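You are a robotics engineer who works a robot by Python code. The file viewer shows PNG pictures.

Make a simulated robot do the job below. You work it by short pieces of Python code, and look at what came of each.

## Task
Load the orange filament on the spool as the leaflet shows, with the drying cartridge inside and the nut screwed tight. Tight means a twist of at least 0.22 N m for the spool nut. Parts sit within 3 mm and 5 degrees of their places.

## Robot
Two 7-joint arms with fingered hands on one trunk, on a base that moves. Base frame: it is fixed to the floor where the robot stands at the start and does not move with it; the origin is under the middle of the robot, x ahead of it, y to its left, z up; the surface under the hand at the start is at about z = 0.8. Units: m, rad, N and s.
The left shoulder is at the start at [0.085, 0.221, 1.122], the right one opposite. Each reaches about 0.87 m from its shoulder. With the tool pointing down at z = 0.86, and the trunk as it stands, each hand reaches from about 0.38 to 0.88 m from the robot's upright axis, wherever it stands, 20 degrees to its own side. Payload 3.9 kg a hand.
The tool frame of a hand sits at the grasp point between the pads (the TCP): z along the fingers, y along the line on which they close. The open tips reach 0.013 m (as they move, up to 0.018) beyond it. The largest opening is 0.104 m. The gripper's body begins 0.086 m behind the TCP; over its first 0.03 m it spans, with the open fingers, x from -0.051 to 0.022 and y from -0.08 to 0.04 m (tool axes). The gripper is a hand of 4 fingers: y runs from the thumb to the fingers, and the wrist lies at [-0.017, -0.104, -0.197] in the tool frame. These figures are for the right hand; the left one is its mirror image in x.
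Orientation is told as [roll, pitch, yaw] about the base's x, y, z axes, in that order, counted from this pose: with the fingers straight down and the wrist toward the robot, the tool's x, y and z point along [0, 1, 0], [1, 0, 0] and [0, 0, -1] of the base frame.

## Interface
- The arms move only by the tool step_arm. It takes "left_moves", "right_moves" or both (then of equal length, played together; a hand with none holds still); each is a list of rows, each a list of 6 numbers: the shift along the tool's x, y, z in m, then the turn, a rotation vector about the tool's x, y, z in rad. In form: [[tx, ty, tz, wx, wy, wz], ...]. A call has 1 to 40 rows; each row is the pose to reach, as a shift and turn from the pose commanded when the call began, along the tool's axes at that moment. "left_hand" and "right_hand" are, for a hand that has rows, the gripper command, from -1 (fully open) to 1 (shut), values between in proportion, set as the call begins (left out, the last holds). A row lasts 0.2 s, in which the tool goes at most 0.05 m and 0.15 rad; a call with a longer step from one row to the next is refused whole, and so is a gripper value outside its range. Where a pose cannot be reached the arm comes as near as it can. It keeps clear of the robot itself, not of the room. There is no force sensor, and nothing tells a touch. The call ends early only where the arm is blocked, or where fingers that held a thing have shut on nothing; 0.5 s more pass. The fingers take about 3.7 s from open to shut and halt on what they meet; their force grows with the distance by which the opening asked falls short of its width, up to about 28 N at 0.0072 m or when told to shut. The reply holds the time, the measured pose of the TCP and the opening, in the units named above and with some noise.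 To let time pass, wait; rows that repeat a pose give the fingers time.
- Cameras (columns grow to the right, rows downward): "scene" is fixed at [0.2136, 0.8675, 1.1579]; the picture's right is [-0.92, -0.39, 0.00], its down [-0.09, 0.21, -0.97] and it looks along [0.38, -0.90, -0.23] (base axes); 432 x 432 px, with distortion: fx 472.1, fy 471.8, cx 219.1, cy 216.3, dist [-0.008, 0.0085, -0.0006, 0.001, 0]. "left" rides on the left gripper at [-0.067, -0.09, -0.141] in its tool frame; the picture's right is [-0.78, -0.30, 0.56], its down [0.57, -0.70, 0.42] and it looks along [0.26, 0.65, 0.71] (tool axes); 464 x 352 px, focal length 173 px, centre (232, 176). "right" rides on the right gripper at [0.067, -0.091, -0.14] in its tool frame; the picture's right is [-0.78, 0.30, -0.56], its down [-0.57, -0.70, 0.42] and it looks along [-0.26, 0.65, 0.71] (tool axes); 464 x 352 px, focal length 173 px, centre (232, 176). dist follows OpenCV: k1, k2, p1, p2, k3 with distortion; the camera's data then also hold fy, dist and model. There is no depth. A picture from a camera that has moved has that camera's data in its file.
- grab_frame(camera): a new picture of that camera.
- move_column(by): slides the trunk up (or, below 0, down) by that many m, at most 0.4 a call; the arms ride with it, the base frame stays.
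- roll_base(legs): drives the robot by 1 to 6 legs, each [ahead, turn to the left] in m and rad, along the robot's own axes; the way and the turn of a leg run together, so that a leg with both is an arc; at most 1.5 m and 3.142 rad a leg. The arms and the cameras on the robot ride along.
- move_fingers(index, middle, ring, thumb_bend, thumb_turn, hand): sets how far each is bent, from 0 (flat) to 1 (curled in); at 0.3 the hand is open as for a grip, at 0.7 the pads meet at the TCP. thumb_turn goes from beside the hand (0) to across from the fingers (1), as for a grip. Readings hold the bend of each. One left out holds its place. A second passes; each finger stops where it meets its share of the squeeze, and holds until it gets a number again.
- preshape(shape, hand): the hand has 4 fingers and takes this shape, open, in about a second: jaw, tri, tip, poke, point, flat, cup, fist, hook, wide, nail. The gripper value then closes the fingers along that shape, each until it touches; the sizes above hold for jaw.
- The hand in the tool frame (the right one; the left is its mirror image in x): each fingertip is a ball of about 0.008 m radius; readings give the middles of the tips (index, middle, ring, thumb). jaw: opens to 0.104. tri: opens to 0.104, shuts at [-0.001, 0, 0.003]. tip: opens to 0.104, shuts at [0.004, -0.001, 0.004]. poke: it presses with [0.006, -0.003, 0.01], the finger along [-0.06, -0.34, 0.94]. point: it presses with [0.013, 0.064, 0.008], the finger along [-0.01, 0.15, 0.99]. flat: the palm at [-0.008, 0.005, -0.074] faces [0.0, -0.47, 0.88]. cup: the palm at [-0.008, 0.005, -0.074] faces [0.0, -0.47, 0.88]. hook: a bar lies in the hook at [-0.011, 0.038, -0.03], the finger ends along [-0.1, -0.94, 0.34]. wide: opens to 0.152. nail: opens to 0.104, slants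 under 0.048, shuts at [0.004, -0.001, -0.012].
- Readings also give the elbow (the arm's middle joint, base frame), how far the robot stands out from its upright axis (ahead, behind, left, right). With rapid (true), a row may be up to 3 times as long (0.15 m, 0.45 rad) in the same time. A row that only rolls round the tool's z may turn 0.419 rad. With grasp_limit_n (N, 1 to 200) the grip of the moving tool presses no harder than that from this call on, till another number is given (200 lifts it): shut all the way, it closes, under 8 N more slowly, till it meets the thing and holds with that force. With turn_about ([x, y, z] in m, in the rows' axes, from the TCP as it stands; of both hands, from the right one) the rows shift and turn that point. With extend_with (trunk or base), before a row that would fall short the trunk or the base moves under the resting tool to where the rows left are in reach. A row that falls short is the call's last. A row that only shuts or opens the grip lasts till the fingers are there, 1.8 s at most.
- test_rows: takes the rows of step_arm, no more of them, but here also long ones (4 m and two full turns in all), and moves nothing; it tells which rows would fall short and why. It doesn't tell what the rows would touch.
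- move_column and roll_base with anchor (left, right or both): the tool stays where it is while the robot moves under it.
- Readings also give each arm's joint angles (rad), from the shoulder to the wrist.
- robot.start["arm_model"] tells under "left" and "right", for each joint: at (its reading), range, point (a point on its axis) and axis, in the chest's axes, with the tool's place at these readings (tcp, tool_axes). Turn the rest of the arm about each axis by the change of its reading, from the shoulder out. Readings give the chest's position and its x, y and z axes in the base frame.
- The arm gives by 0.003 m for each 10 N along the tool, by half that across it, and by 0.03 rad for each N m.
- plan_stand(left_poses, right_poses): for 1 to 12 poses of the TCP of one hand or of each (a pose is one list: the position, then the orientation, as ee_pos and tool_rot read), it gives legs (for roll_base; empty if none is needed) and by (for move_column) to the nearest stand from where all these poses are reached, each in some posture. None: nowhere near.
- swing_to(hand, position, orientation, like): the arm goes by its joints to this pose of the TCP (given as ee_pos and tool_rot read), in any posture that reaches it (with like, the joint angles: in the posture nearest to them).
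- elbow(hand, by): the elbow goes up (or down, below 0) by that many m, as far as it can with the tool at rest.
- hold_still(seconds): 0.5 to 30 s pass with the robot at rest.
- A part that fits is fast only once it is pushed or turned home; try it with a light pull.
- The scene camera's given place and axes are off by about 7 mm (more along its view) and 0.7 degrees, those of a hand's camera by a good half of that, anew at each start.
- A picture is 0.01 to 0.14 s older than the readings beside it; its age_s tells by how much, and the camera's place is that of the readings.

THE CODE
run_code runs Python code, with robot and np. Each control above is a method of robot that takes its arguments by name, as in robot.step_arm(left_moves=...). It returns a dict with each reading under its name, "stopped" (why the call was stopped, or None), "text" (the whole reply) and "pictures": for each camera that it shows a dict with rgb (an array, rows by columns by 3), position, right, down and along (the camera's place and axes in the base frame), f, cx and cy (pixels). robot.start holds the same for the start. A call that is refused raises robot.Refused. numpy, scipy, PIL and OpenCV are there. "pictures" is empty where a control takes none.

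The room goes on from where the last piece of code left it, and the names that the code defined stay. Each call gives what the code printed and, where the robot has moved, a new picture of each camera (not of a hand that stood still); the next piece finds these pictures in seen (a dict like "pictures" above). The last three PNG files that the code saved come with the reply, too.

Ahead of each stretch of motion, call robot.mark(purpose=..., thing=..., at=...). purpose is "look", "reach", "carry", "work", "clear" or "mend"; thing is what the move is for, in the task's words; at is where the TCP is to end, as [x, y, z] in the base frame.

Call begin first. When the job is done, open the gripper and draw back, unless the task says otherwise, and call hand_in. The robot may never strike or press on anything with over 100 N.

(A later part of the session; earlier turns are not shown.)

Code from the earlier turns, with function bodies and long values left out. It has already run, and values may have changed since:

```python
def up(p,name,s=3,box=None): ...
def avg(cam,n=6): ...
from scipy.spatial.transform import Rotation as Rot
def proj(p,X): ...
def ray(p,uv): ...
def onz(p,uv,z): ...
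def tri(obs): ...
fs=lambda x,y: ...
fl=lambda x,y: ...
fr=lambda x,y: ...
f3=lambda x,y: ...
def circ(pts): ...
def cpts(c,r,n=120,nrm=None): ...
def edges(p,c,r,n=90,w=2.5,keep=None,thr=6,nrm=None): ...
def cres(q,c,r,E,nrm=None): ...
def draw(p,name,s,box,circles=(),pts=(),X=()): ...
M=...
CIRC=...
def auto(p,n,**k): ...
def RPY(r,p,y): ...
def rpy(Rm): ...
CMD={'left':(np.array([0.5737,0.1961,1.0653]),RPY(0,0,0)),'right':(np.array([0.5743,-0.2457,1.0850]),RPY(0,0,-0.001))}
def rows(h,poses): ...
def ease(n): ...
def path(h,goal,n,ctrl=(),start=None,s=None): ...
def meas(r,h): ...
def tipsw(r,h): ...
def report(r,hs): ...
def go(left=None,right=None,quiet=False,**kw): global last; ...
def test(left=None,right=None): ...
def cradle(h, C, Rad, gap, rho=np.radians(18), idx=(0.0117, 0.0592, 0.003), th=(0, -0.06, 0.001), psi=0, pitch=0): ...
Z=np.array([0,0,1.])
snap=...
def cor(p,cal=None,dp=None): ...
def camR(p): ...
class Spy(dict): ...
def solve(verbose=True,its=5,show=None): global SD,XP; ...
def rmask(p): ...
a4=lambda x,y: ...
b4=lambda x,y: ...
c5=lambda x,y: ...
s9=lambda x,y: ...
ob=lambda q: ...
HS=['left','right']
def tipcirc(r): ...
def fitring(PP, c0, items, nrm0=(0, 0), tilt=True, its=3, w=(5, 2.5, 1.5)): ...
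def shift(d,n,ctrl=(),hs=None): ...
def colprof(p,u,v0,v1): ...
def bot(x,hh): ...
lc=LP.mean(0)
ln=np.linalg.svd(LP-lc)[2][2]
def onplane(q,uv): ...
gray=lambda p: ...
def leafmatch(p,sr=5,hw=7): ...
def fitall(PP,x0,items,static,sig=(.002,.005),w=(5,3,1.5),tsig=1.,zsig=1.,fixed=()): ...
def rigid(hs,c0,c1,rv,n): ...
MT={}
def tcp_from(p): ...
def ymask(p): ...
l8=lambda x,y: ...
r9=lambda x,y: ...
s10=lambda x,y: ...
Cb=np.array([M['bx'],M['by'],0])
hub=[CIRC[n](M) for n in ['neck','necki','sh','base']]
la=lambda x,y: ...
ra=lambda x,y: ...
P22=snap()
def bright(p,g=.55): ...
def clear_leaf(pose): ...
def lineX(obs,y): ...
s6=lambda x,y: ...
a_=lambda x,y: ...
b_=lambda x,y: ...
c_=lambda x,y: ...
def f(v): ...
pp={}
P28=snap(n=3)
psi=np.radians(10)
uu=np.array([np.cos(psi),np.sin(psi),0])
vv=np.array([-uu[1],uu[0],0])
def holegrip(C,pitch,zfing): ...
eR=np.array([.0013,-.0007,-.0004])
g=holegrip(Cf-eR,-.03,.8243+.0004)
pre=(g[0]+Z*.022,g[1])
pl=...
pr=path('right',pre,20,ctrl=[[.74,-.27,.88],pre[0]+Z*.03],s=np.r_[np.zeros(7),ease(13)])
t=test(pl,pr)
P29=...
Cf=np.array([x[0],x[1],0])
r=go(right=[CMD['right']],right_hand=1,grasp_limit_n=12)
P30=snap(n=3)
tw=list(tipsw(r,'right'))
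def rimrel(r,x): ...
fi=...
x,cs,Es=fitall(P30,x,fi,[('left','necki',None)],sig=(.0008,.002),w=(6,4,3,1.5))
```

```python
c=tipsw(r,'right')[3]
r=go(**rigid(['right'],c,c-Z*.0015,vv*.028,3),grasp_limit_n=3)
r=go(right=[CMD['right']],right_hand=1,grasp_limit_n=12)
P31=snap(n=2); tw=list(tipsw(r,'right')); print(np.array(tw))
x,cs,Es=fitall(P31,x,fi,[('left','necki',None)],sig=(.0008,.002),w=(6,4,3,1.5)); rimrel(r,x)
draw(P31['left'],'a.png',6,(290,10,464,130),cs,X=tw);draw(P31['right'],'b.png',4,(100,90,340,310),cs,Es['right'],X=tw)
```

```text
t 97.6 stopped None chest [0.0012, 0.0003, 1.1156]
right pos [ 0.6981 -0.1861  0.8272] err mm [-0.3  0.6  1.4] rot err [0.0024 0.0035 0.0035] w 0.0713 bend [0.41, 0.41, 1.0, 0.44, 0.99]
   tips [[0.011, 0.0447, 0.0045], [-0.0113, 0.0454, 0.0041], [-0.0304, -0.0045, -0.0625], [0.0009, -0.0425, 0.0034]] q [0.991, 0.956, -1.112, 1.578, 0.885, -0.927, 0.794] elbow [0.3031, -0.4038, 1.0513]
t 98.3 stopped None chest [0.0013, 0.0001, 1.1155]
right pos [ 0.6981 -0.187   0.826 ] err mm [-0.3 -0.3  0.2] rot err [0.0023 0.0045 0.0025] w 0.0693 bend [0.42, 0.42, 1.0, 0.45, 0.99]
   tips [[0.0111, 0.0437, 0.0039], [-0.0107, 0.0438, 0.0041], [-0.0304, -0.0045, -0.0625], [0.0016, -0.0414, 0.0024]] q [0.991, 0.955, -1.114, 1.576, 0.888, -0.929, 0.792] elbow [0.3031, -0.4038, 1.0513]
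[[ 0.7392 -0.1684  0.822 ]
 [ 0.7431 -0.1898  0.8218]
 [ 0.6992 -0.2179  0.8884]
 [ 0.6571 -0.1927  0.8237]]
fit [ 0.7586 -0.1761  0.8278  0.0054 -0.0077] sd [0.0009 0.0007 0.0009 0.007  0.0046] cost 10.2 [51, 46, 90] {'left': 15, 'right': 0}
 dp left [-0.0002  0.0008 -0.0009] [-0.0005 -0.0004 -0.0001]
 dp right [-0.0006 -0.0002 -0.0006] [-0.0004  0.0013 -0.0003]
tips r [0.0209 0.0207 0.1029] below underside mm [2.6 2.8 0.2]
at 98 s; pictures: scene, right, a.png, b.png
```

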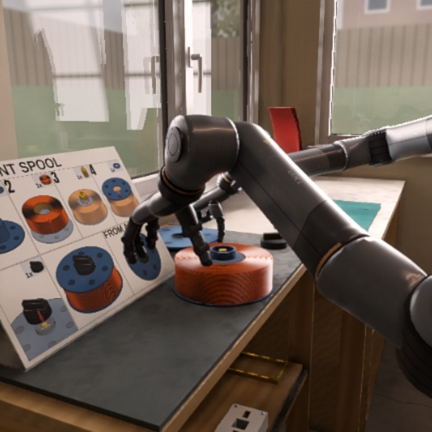

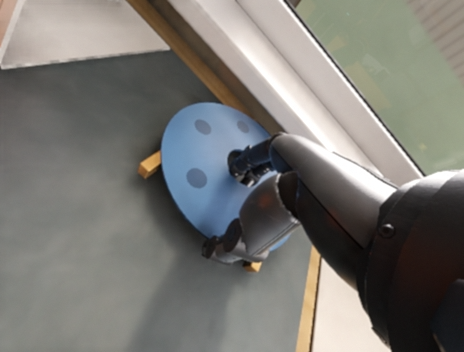

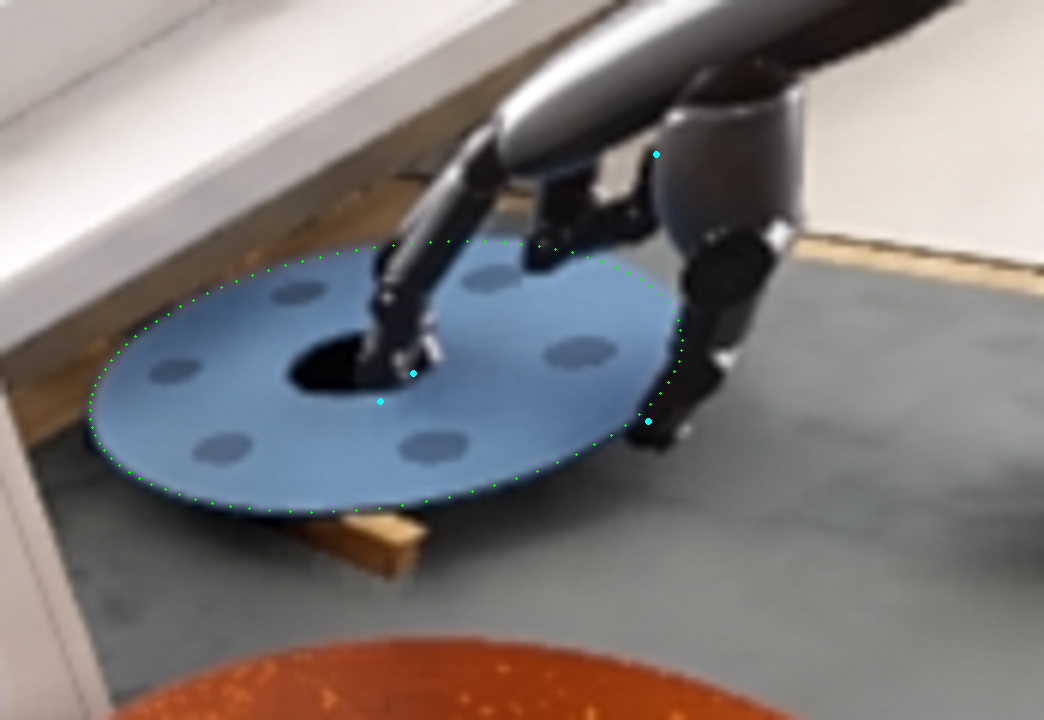

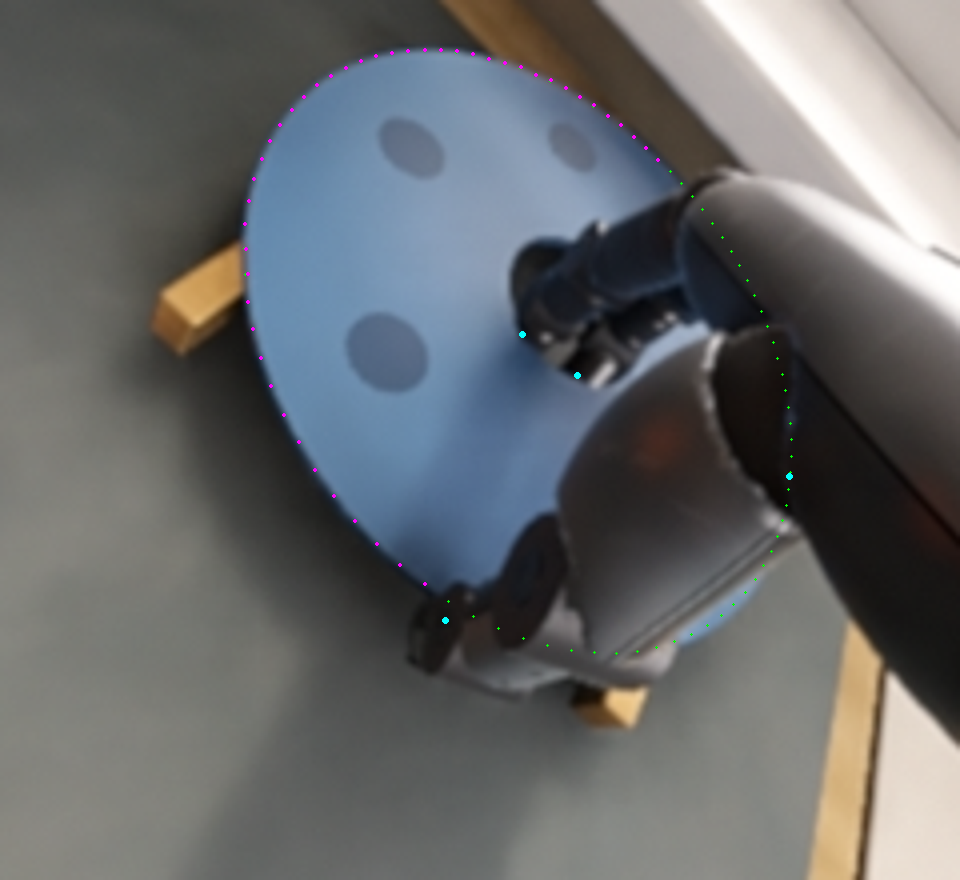

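```python
robot.mark(purpose='carry',thing='spool top flange',at=[float(v) for v in Cb-uu*.061+Z*.905])
r=go(**shift(np.array([-.016,0,.014]),5,[(0,0,.012)],['right']))
P32=snap(n=2); tw=list(tipsw(r,'right')); print(np.array(tw))
fi=[('left',0,M['rf'],lambda u,P:u[0]<345 or (u[1]>80 and u[0]<395)),('right',0,M['rf'],lambda u,P:(u[0]<222 and u[1]<235) or u[1]<130)]
x,cs,Es=fitall(P32,x+[-.016,0,.013,0,.02],fi,[('left','necki',None)],sig=(.0008,.002),w=(6,5,4,3,1.5)); rimrel(r,x)
draw(P32['left'],'a.png',6,(290,10,464,130),cs,X=tw);draw(P32['right'],'b.png',4,(100,90,340,310),cs,Es['right'],X=tw);draw(P32['scene'],'c.png',8,(130,180,250,280),cs,X=tw)
```

```text
t 99.7 stopped None chest [0.0017, 0.0002, 1.1154]
right pos [ 0.6826 -0.1865  0.8408] err mm [0.2 0.2 1. ] rot err [0.0023 0.0045 0.0025] w 0.0614 bend [0.44, 0.45, 1.0, 0.49, 1.0]
   tips [[0.0107, 0.0407, 0.0044], [-0.0112, 0.0398, 0.0041], [-0.0296, -0.0048, -0.0637], [0.0006, -0.0347, 0.0033]] q [0.997, 1.016, -1.119, 1.667, 0.895, -0.949, 0.833] elbow [0.2917, -0.4156, 1.0637]
[[ 0.7208 -0.1688  0.8364]
 [ 0.7237 -0.1905  0.8366]
 [ 0.6832 -0.2166  0.9044]
 [ 0.6483 -0.192   0.8376]]
fit [ 0.7427 -0.1742  0.8434 -0.07    0.1367] sd [0.0009 0.0007 0.0009 0.006  0.0039] cost 8.5 [48, 42, 90] {'left': 16, 'right': 0}
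 dp left [-0.0001  0.001  -0.0008] [-0.0005 -0.0003 -0.0005]
 dp right [-0.0002  0.     -0.0004] [-0.0002  0.0009  0.    ]
tips r [0.0217 0.0237 0.0942] below underside mm [ 6.6  7.5 16.9]
at 100 s; pictures: scene, right, a.png, b.png, c.png
```

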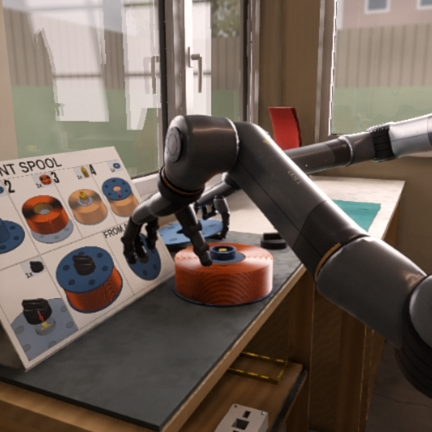

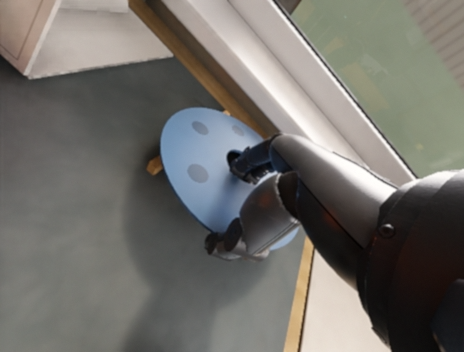

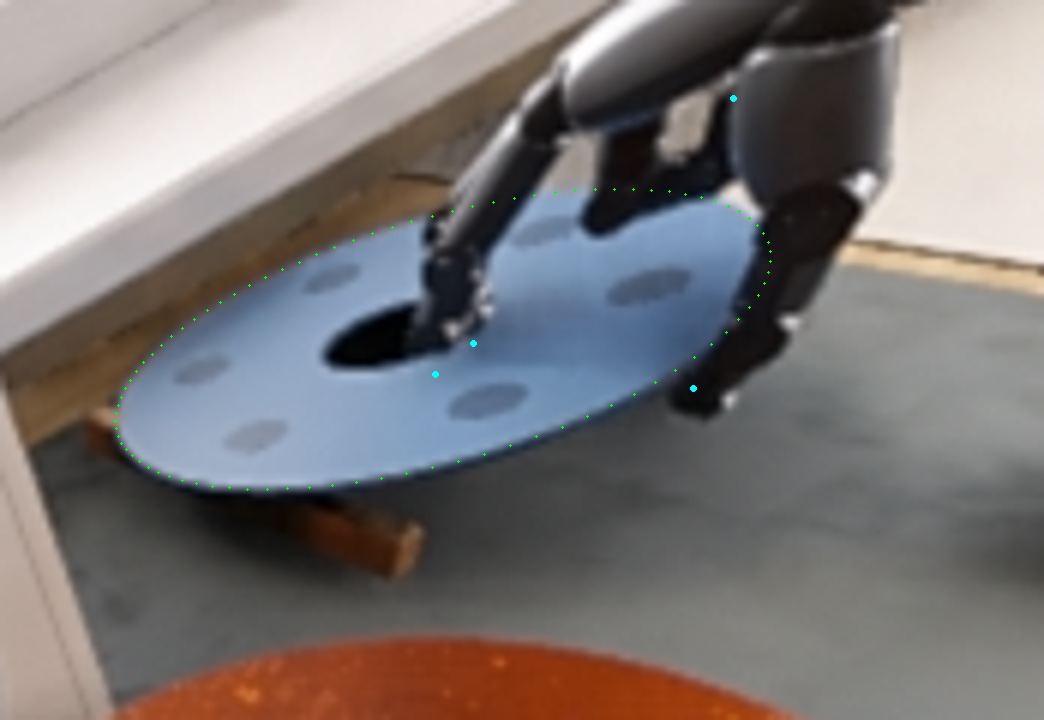

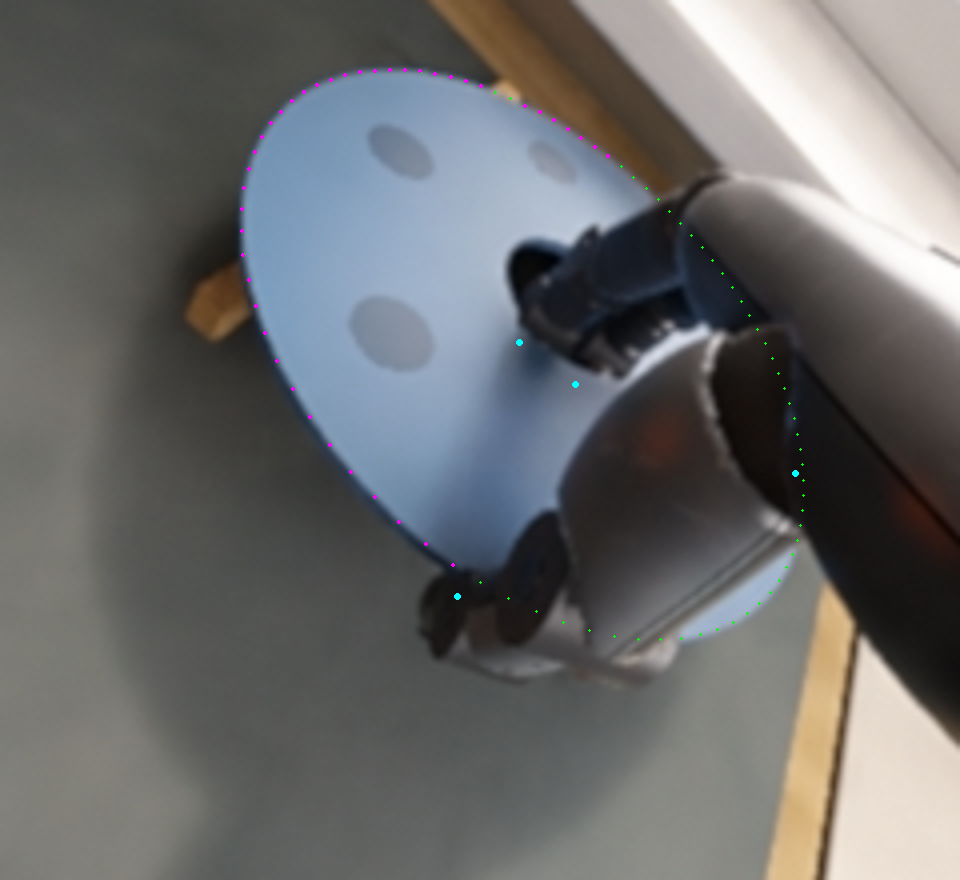

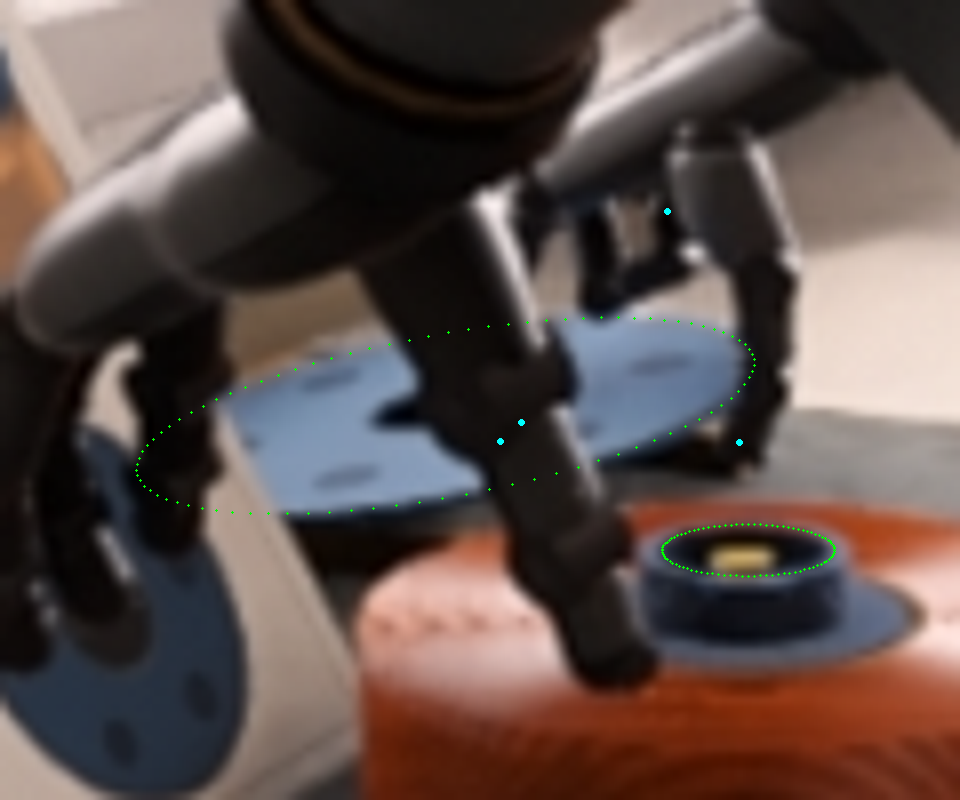

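```python
r=go(**shift(np.array([-.012,0,.016]),4,hs=['right']))
P33=snap(n=2); tw=list(tipsw(r,'right')); print(np.array(tw))
fi=[('left',0,M['rf'],lambda u,P:u[0]<350 or (P[1]>-.13 and u[0]<400)),('right',0,M['rf'],lambda u,P:(u[0]<222 and u[1]<228) or u[1]<130)]
x,cs,Es=fitall(P33,x+[-.012,0,.016,0,0],fi,[('left','necki',None)],sig=(.0008,.002),w=(7,7,5,4,3,1.5)); rimrel(r,x)
draw(P33['left'],'a.png',6,(290,10,464,130),cs,X=tw);draw(P33['right'],'b.png',4,(100,90,340,310),cs,Es['right'],X=tw);draw(P33['scene'],'c.png',8,(130,180,250,280),cs,X=tw)
```

```text
t 102.9 stopped None chest [0.0016, 0.0001, 1.1154]
right pos [ 0.6714 -0.1874  0.8548] err mm [ 1.  -0.7 -1. ] rot err [0.0023 0.0045 0.0025] w 0.0614 bend [0.44, 0.45, 1.0, 0.49, 1.0]
   tips [[0.0107, 0.0407, 0.0044], [-0.0112, 0.0398, 0.0041], [-0.0296, -0.0048, -0.0637], [0.0006, -0.0346, 0.0036]] q [0.993, 1.061, -1.098, 1.74, 0.904, -0.983, 0.85] elbow [0.2837, -0.4257, 1.0696]
[[ 0.7096 -0.1697  0.8504]
 [ 0.7125 -0.1914  0.8506]
 [ 0.672  -0.2175  0.9184]
 [ 0.6372 -0.1929  0.8513]]
fit [ 0.7308 -0.1748  0.8585 -0.0898  0.1391] sd [0.0008 0.0007 0.0009 0.0059 0.0038] cost 8.3 [47, 43, 90] {'left': 16, 'right': 0}
 dp left [-0.0003  0.0009 -0.0007] [-0.0004 -0.0001  0.0002]
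 dp right [-0.0004 -0.     -0.0006] [-0.0003  0.0012 -0.0001]
tips r [0.0208 0.0231 0.0931] below underside mm [ 7.5  8.8 18.7]
at 103 s; pictures: scene, right, a.png, b.png, c.png
```

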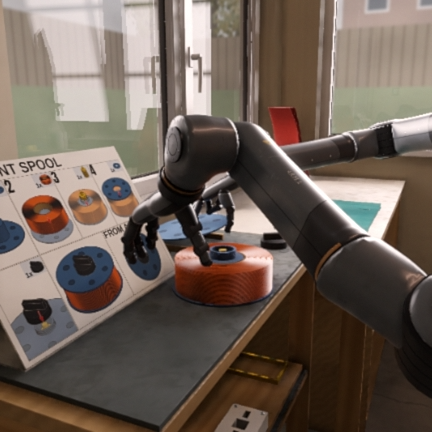

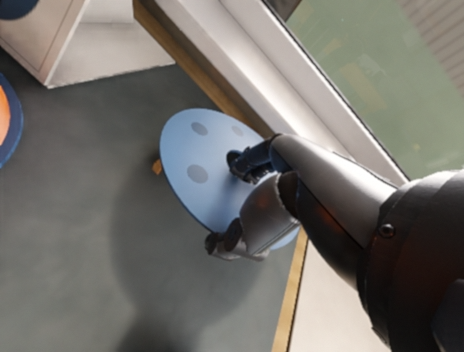

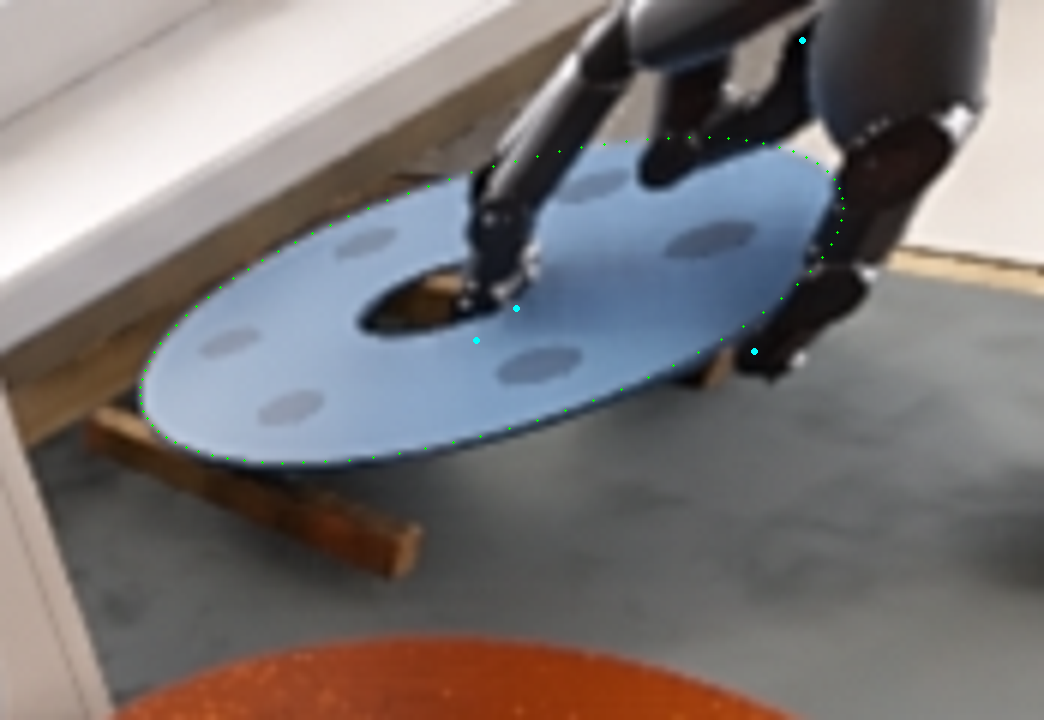

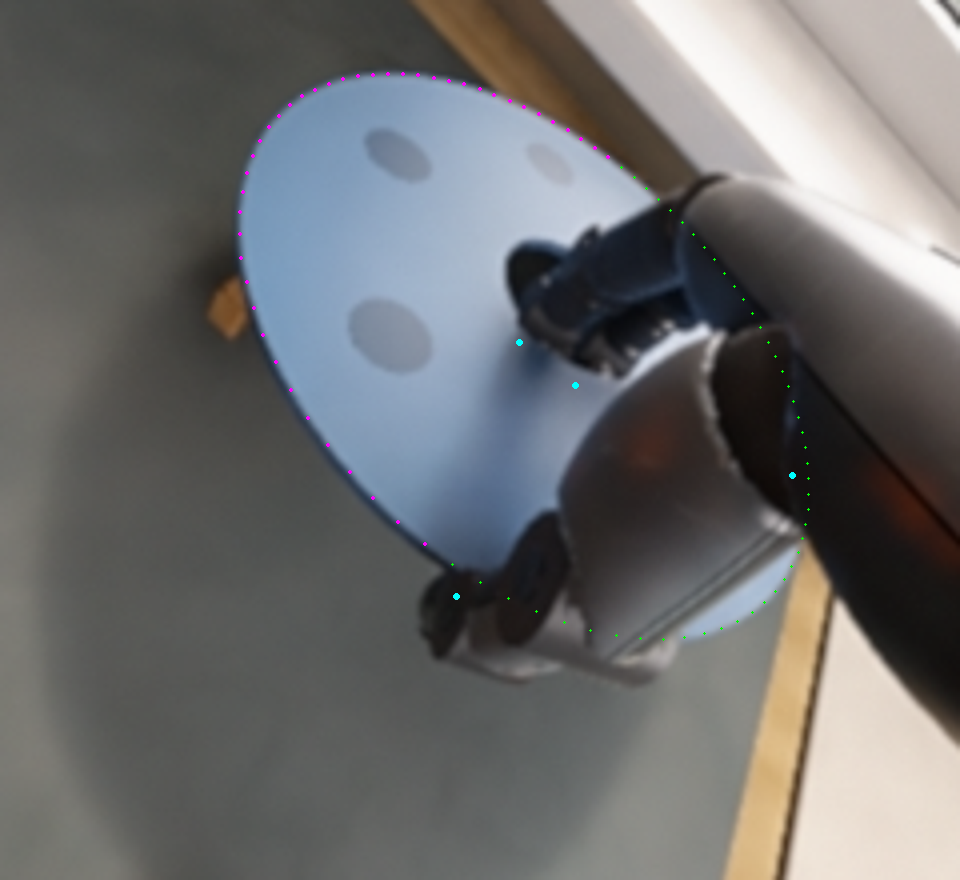

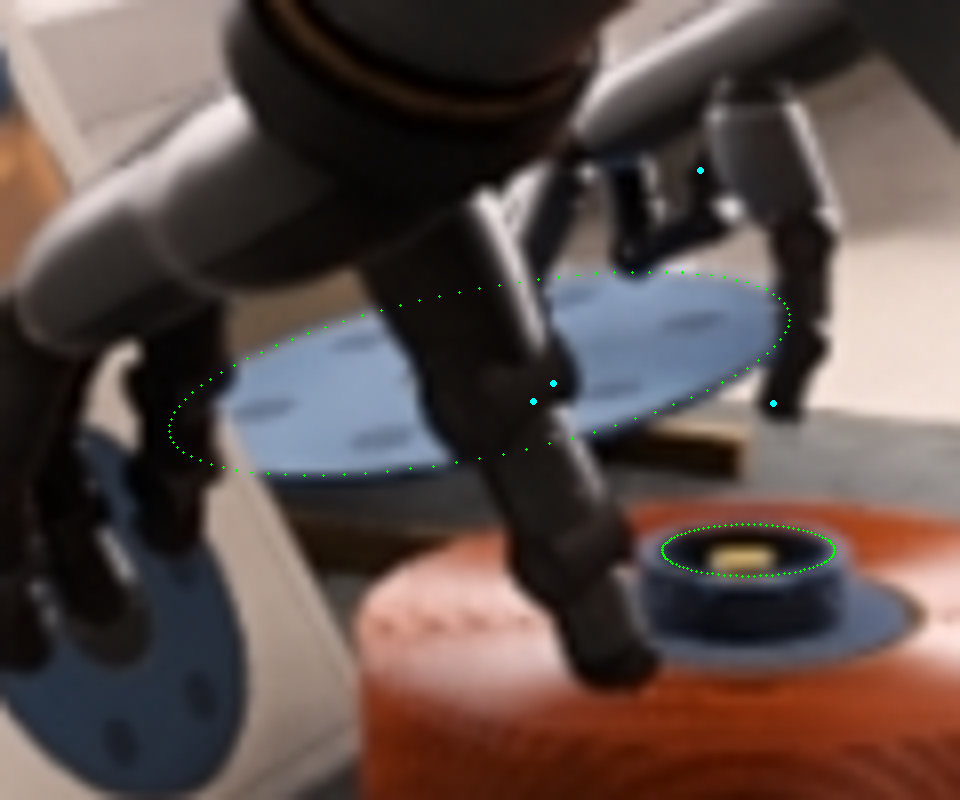

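```python
c0=x[:3].copy(); t0=np.array([-.082,.138,0]); t1=vv*.235
c1=Cb+uu*.003+Z*.912
rv=(Rot.from_rotvec(t1)*Rot.from_rotvec(t0).inv()).as_rotvec(); p,Q=CMD['right']
cp=path('right',(c1,Rot.from_rotvec(rv).as_matrix()),24,ctrl=[c0+[-.02,0,.06],[.56,-.19,.94],[.535,-.12,.935],[.545,.05,.935]],start=(c0,np.eye(3)))
pr=[(c+D@(p-c0),D@Q) for c,D in cp]
def clear_plate(c):
    W=cpts(c,.1,60)-Z*.015; return np.sqrt(((W-lc)@ln)**2+np.clip(.024-W[:,1],0,None)**2).min()
print(min(clear_plate(c) for c,_ in cp)); t=test(right=pr)
if t['text'].startswith('every row'):
    r=go(right=pr)
    P34=snap(); tw=list(tipsw(r,'right')); print(np.array(tw))
    fi=[('left',0,M['rf'],lambda u,P:P[0]>.5 and P[1]>0),('right',0,M['rf'],lambda u,P:(u[0]<222 and u[1]<228) or u[1]<130),('scene',0,M['rf'],lambda u,P:P[1]>.09 and u[0]>215)]
    x,cs,Es=fitall(P34,np.r_[c1,t1[:2]],fi,[],sig=(.0008,.002),w=(7,5,3,1.5)); rimrel(r,x); cs+=[(x[:3],M['rfi'],x[3:])]+hub[:2]
    draw(P34['left'],'a.png',6,(264,60,464,260),cs,Es['left'],X=tw);draw(P34['right'],'b.png',4,(100,90,340,310),cs,Es['right'],X=tw);draw(P34['scene'],'c.png',9,(160,190,290,310),cs,Es['scene'],X=tw)
```

```text
0.055189519517229293
every row is in reach
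right fingertips at the last pose, as now bent (base frame): [[0.523, 0.068, 0.908], [0.526, 0.046, 0.907], [0.491, 0.017, 0.977], [0.451, 0.044, 0.916]]
t 110.2 stopped None chest [0.0016, 0.0001, 1.1154]
right pos [0.4844 0.0508 0.914 ] err mm [-0.3  0.2 -0.5] rot err [ 0.0044 -0.0032  0.0015] w 0.059 bend [0.45, 0.45, 1.0, 0.5, 1.0]
   tips [[0.0107, 0.0407, 0.0044], [-0.0112, 0.0398, 0.0041], [-0.0296, -0.0048, -0.0637], [0.001, -0.0344, 0.0025]] q [1.196, 0.728, -1.196, 2.182, 0.813, -1.527, 1.496] elbow [0.3487, -0.3367, 1.0673]
[[0.5222 0.0685 0.907 ]
 [0.525  0.0468 0.9061]
 [0.4902 0.0179 0.976 ]
 [0.4502 0.046  0.9143]]
fit [ 0.5457  0.0624  0.9131 -0.0201  0.2305] sd [0.0006 0.0003 0.0005 0.0042 0.0026] cost 10.4 [38, 39, 10] {'left': 16, 'right': 8}
 dp left [ 0.0003  0.0006 -0.0006] [-0.001   0.0003  0.0004]
 dp right [-0.0001 -0.0002 -0.0008] [-0.0004  0.0014  0.0006]
tips r [0.0223 0.0241 0.0945] below underside mm [ 8.2  8.9 18. ]
at 110 s; pictures: scene, right, a.png, b.png, c.png
```

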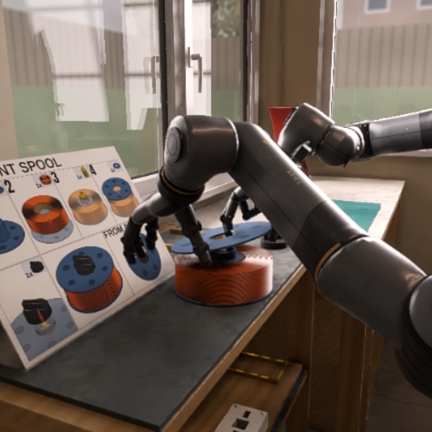

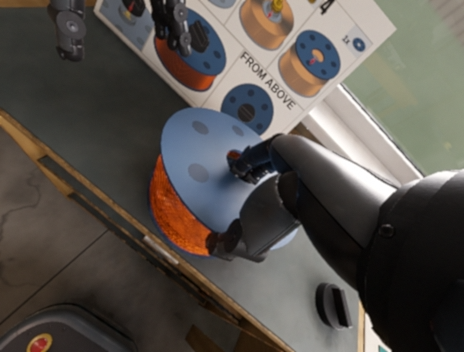

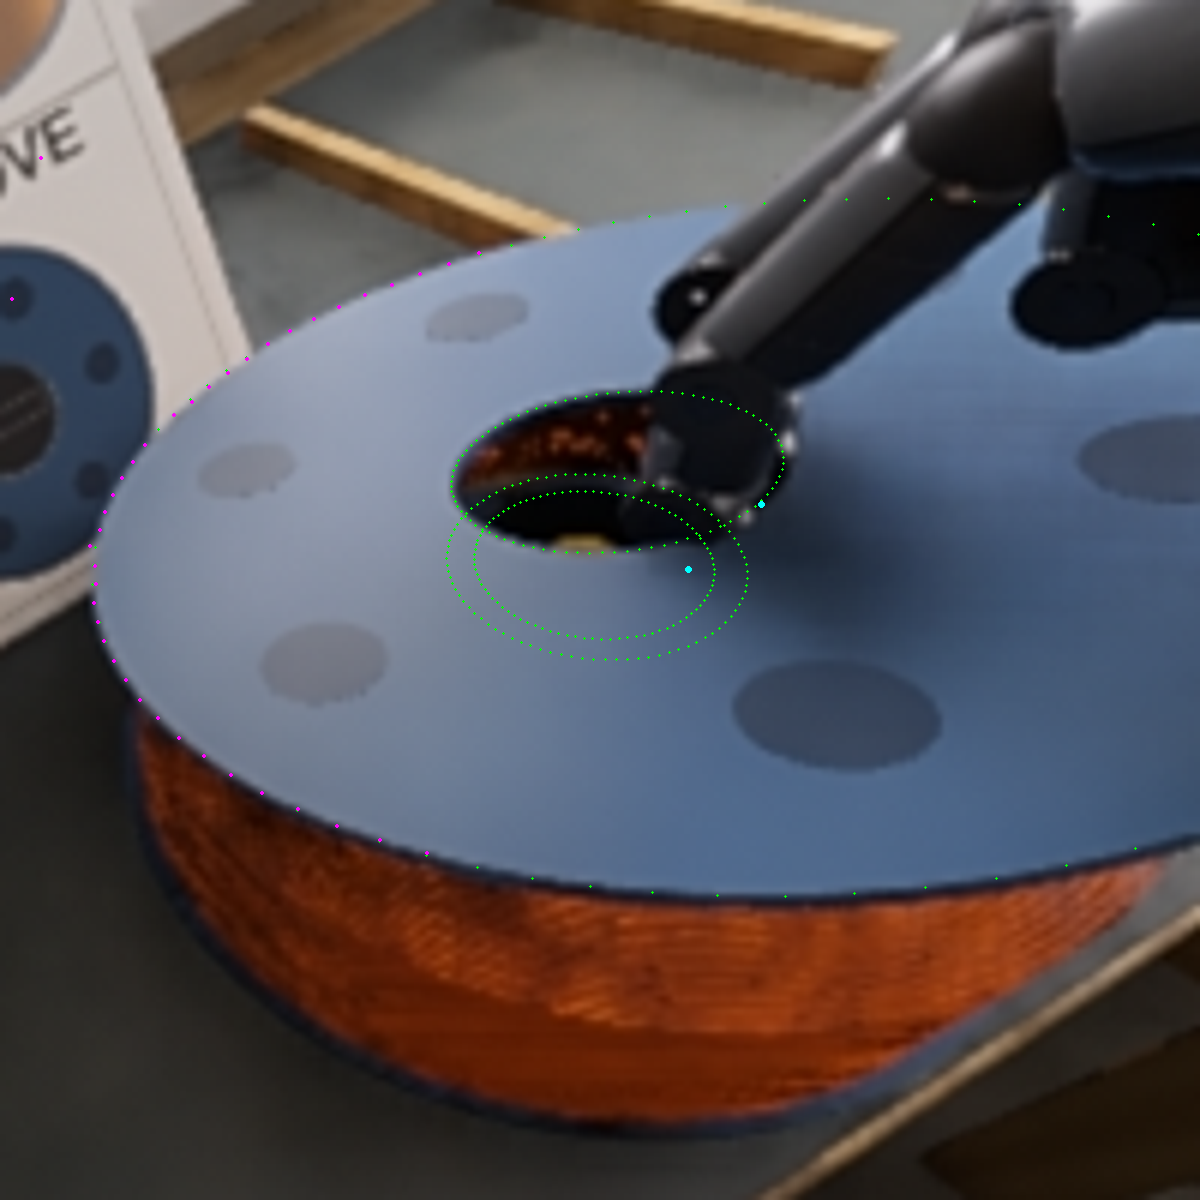

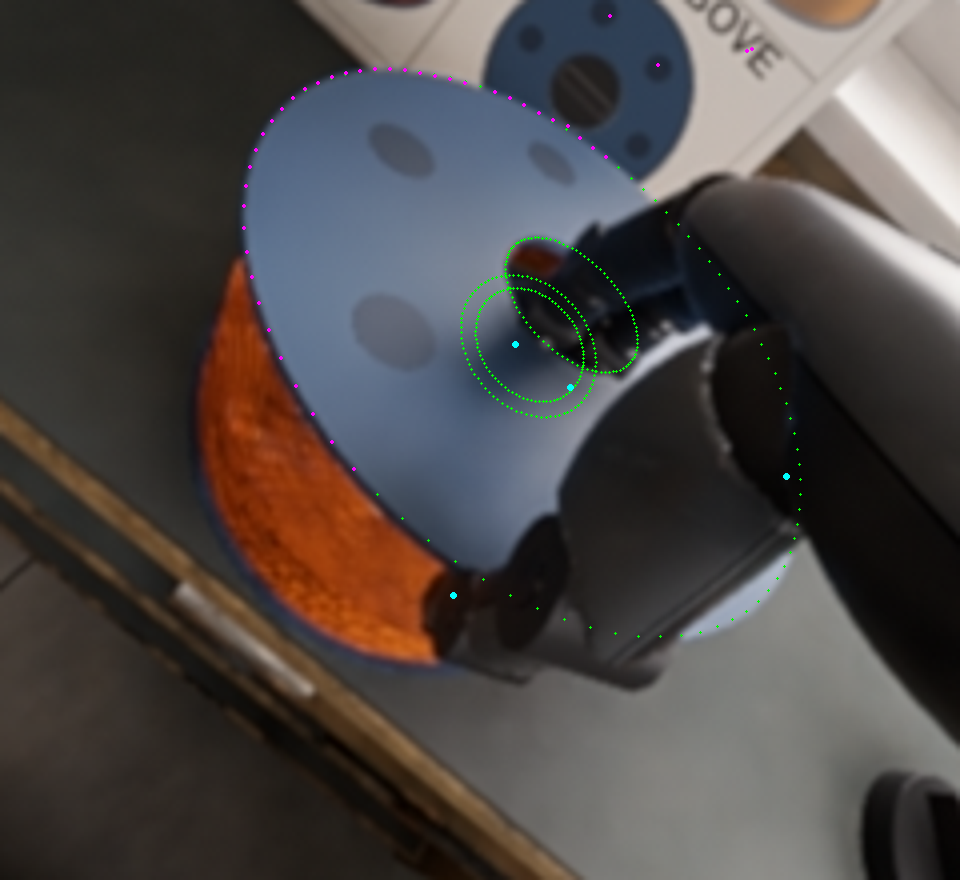

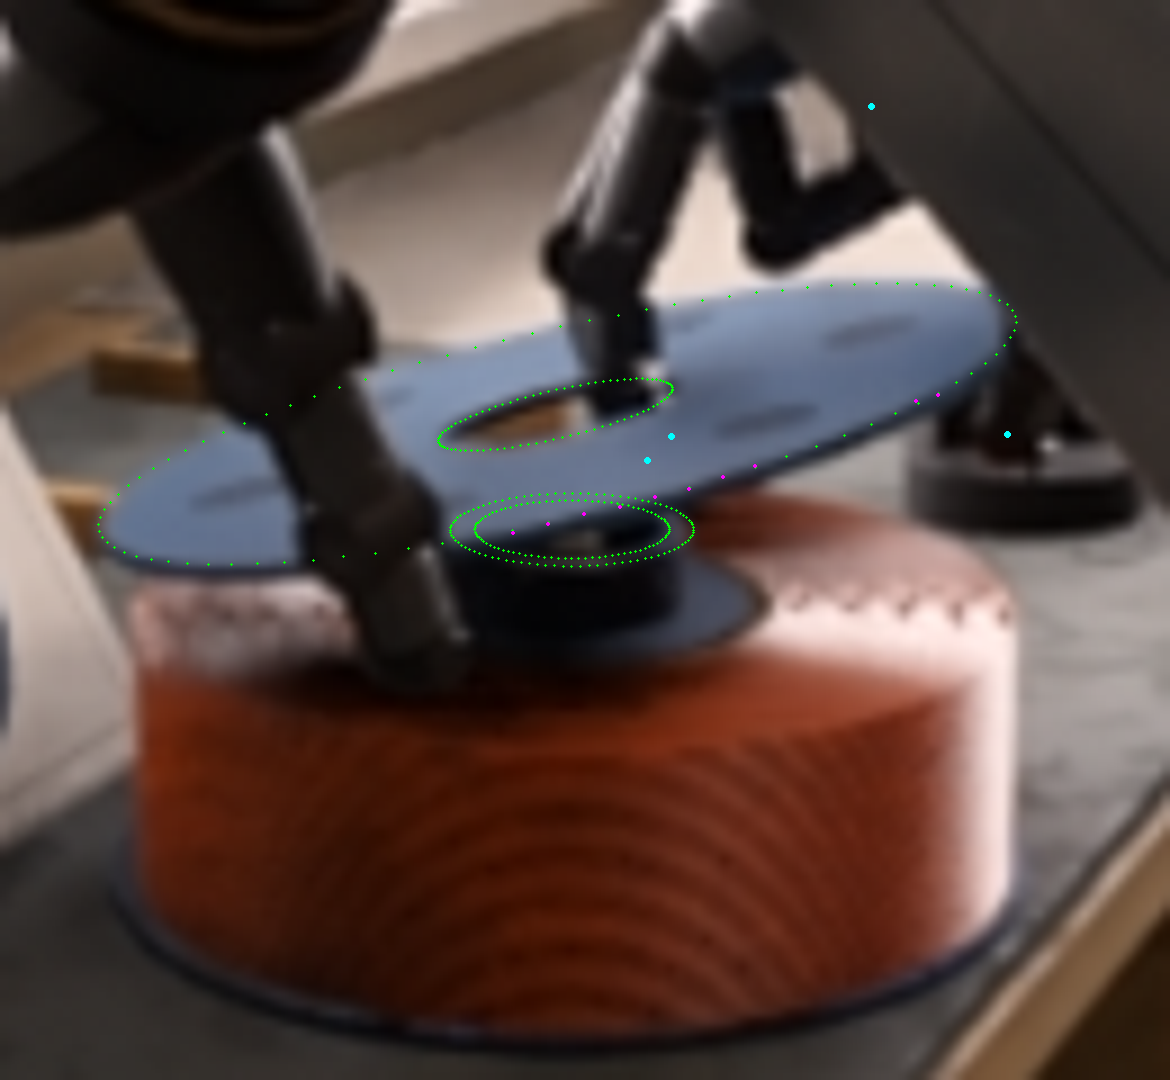

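```python
xf=x.copy(); r34=r
si=[('left',0,M['rni'],lambda u,P:True),('right',0,M['rni'],None),('scene',M['zb']-M['zn'],M['rb'],lambda u,P:P[1]>.09)]
xs,cs,Es=fitall(P22,np.r_[Cb+Z*M['zn'],0,0],si,[],sig=(.001,.002),w=(3,2,1.2),tsig=1e-4,zsig=.0003)
for PP in (P29,P31,P33):
    q={'left':dict(PP['left'],dp=P34['left']['dp'].copy()),'scene':PP['scene']}
    E=edges(q['left'],*CIRC['necki'](M),w=2); print('left',circ([onz(cor(q['left']),e,M['zn']) for e in E])[:2])
E=edges(P29['scene'],*CIRC['base'](M),keep=lambda u,P:P[1]>.07); print('scene base',circ([onz(cor(P29['scene']),e,M['zb']) for e in E])[:2])
print(tri([(cor(P22['left']),np.array([150+682/4,727/4])),(cor(P22['right']),np.array([557/4,726/4]))]))
draw(bright(P22['left'],.7),'a.png',9,(270,145,380,240),[(xs[:3],M['rni']),(xs[:3],.025),(xs[:3]-Z*.0166,.025)]);draw(bright(P22['right'],.7),'b.png',9,(80,145,190,240),[(xs[:3],M['rni']),(xs[:3],.025),(xs[:3]-Z*.0166,.025)])
```

```text
fit [0.5433 0.0606 0.888  0.     0.    ] sd [0.0004 0.0003 0.0002 0.0001 0.0001] cost 10.1 [90, 90, 30] {'left': 15, 'right': 6}
 dp left [-0.0012  0.     -0.0001] [ 0.0002 -0.0002  0.0008]
 dp right [ 0.0011 -0.0002  0.0001] [-0.0005 -0.0001  0.0005]
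left (array([0.5431, 0.0621]), np.float64(0.02072777480768075))
left (array([0.5429, 0.0608]), np.float64(0.020862018605819318))
left (array([0.5429, 0.0608]), np.float64(0.020844637885742638))
scene base (array([0.5431, 0.0721]), np.float64(0.09548370586943745))
(array([0.5442, 0.0601, 0.8861]), [array([-0. , -0.1]), array([-0. ,  0.1])])
at 110 s; pictures: a.png, b.png
```

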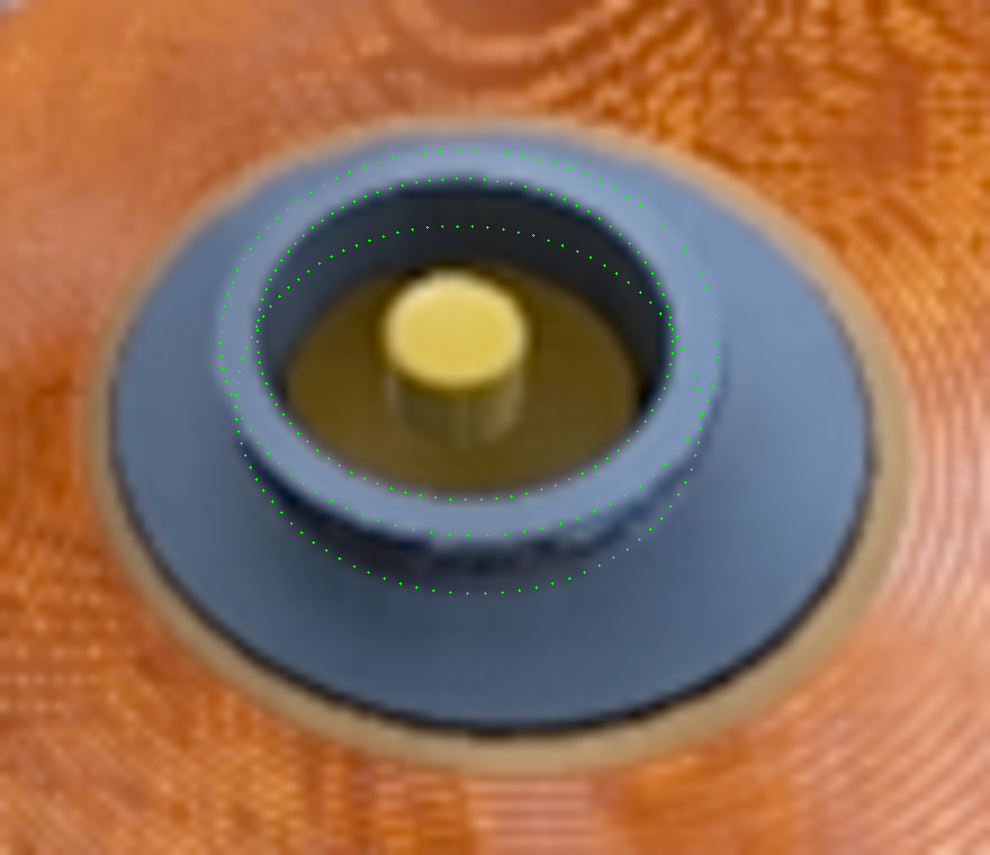

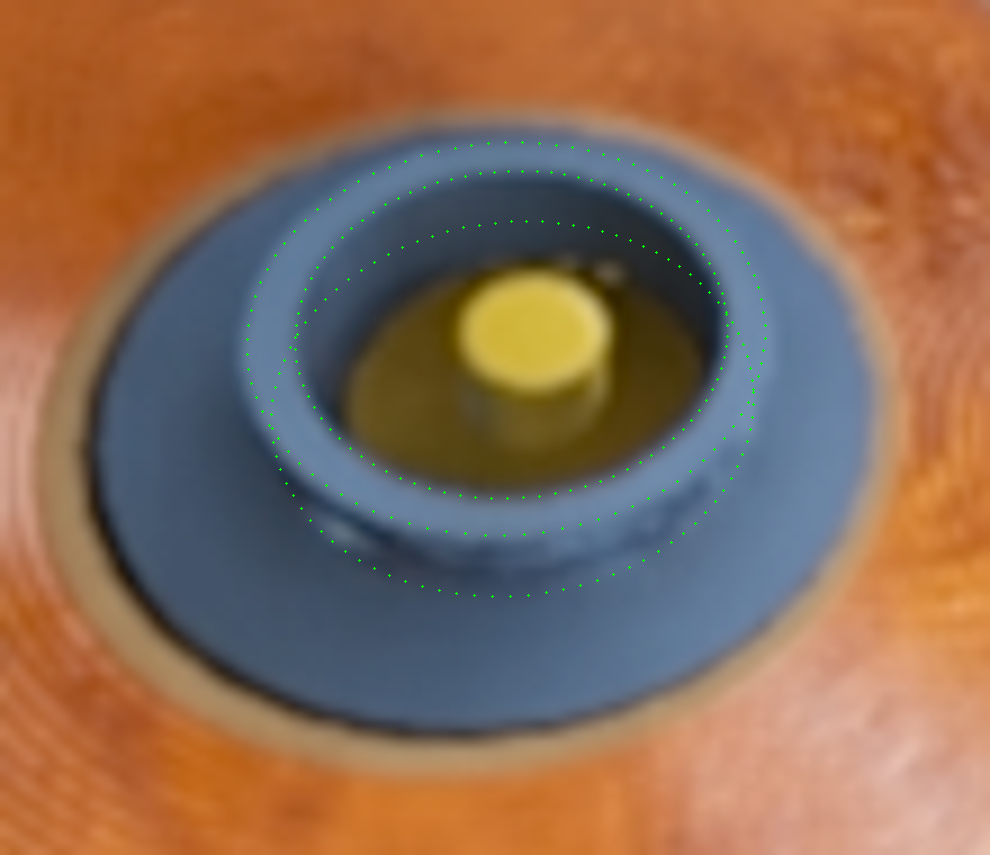

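```python
M['bx'],M['by']=.5431,.0607; Cb=np.array([M['bx'],M['by'],0]); M['rn']=.0254; hub=[CIRC[n](M) for n in ['neck','necki','sh','base']]
t1=vv*.285; c1=Cb+uu*.006+Z*.9008
rv=(Rot.from_rotvec(t1)*Rot.from_rotvec([xf[3],xf[4],0]).inv()).as_rotvec()
r=go(**rigid(['right'],xf[:3],c1,rv,6))
P35=snap(); tw=list(tipsw(r,'right')); T_=np.array(tw)-Cb; print(np.c_[T_@uu,T_@vv,T_[:,2]])
fi2=fi+[('left',0,M['rfi'],lambda u,P:u[0]<362 and P[1]>.062)]
x,cs,Es=fitall(P35,np.r_[c1,t1[:2]],fi2,[],sig=(.0008,.002),w=(5,3,1.5)); rimrel(r,x); cs+=hub[:2]; print((x[:3]-Cb)@uu,(x[:3]-Cb)@vv,x[3:]@uu[:2])
draw(P35['left'],'a.png',6,(264,60,464,260),cs,Es['left'],X=tw);draw(P35['scene'],'c.png',9,(160,190,290,310),cs,Es['scene'],X=tw)
```

```text
t 114.0 stopped None chest [0.0016, 0.0002, 1.1154]
right pos [0.489  0.0485 0.9069] err mm [ 0.8 -1.3  1.4] rot err [ 0.005  -0.0046 -0.0033] w 0.059 bend [0.44, 0.45, 1.0, 0.5, 1.0]
   tips [[0.0107, 0.0407, 0.0044], [-0.0112, 0.0398, 0.0041], [-0.0296, -0.0048, -0.0637], [0.0001, -0.0331, 0.0018]] q [1.201, 0.71, -1.192, 2.135, 0.869, -1.536, 1.463] elbow [0.3484, -0.335, 1.0664]
[[-0.0155  0.008   0.8976]
 [-0.0166 -0.0139  0.8972]
 [-0.0521 -0.0348  0.9695]
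 [-0.0884 -0.0022  0.9095]]
fit [ 0.5486  0.0606  0.9032 -0.0599  0.2757] sd [0.0005 0.0003 0.0004 0.0041 0.0025] cost 9.8 [34, 39, 11, 32] {'left': 16, 'right': 8}
 dp left [ 0.0001  0.0003 -0.0007] [-0.001   0.0001  0.0014]
 dp right [ 0.0002  0.0003 -0.0001] [0.0002 0.0003 0.0003]
tips r [0.0206 0.0232 0.0918] below underside mm [ 8.1  9.1 17.1]
0.005358266064100112 -0.0010819387960644873 -0.011093159553433134
at 114 s; pictures: scene, right, a.png, c.png
```

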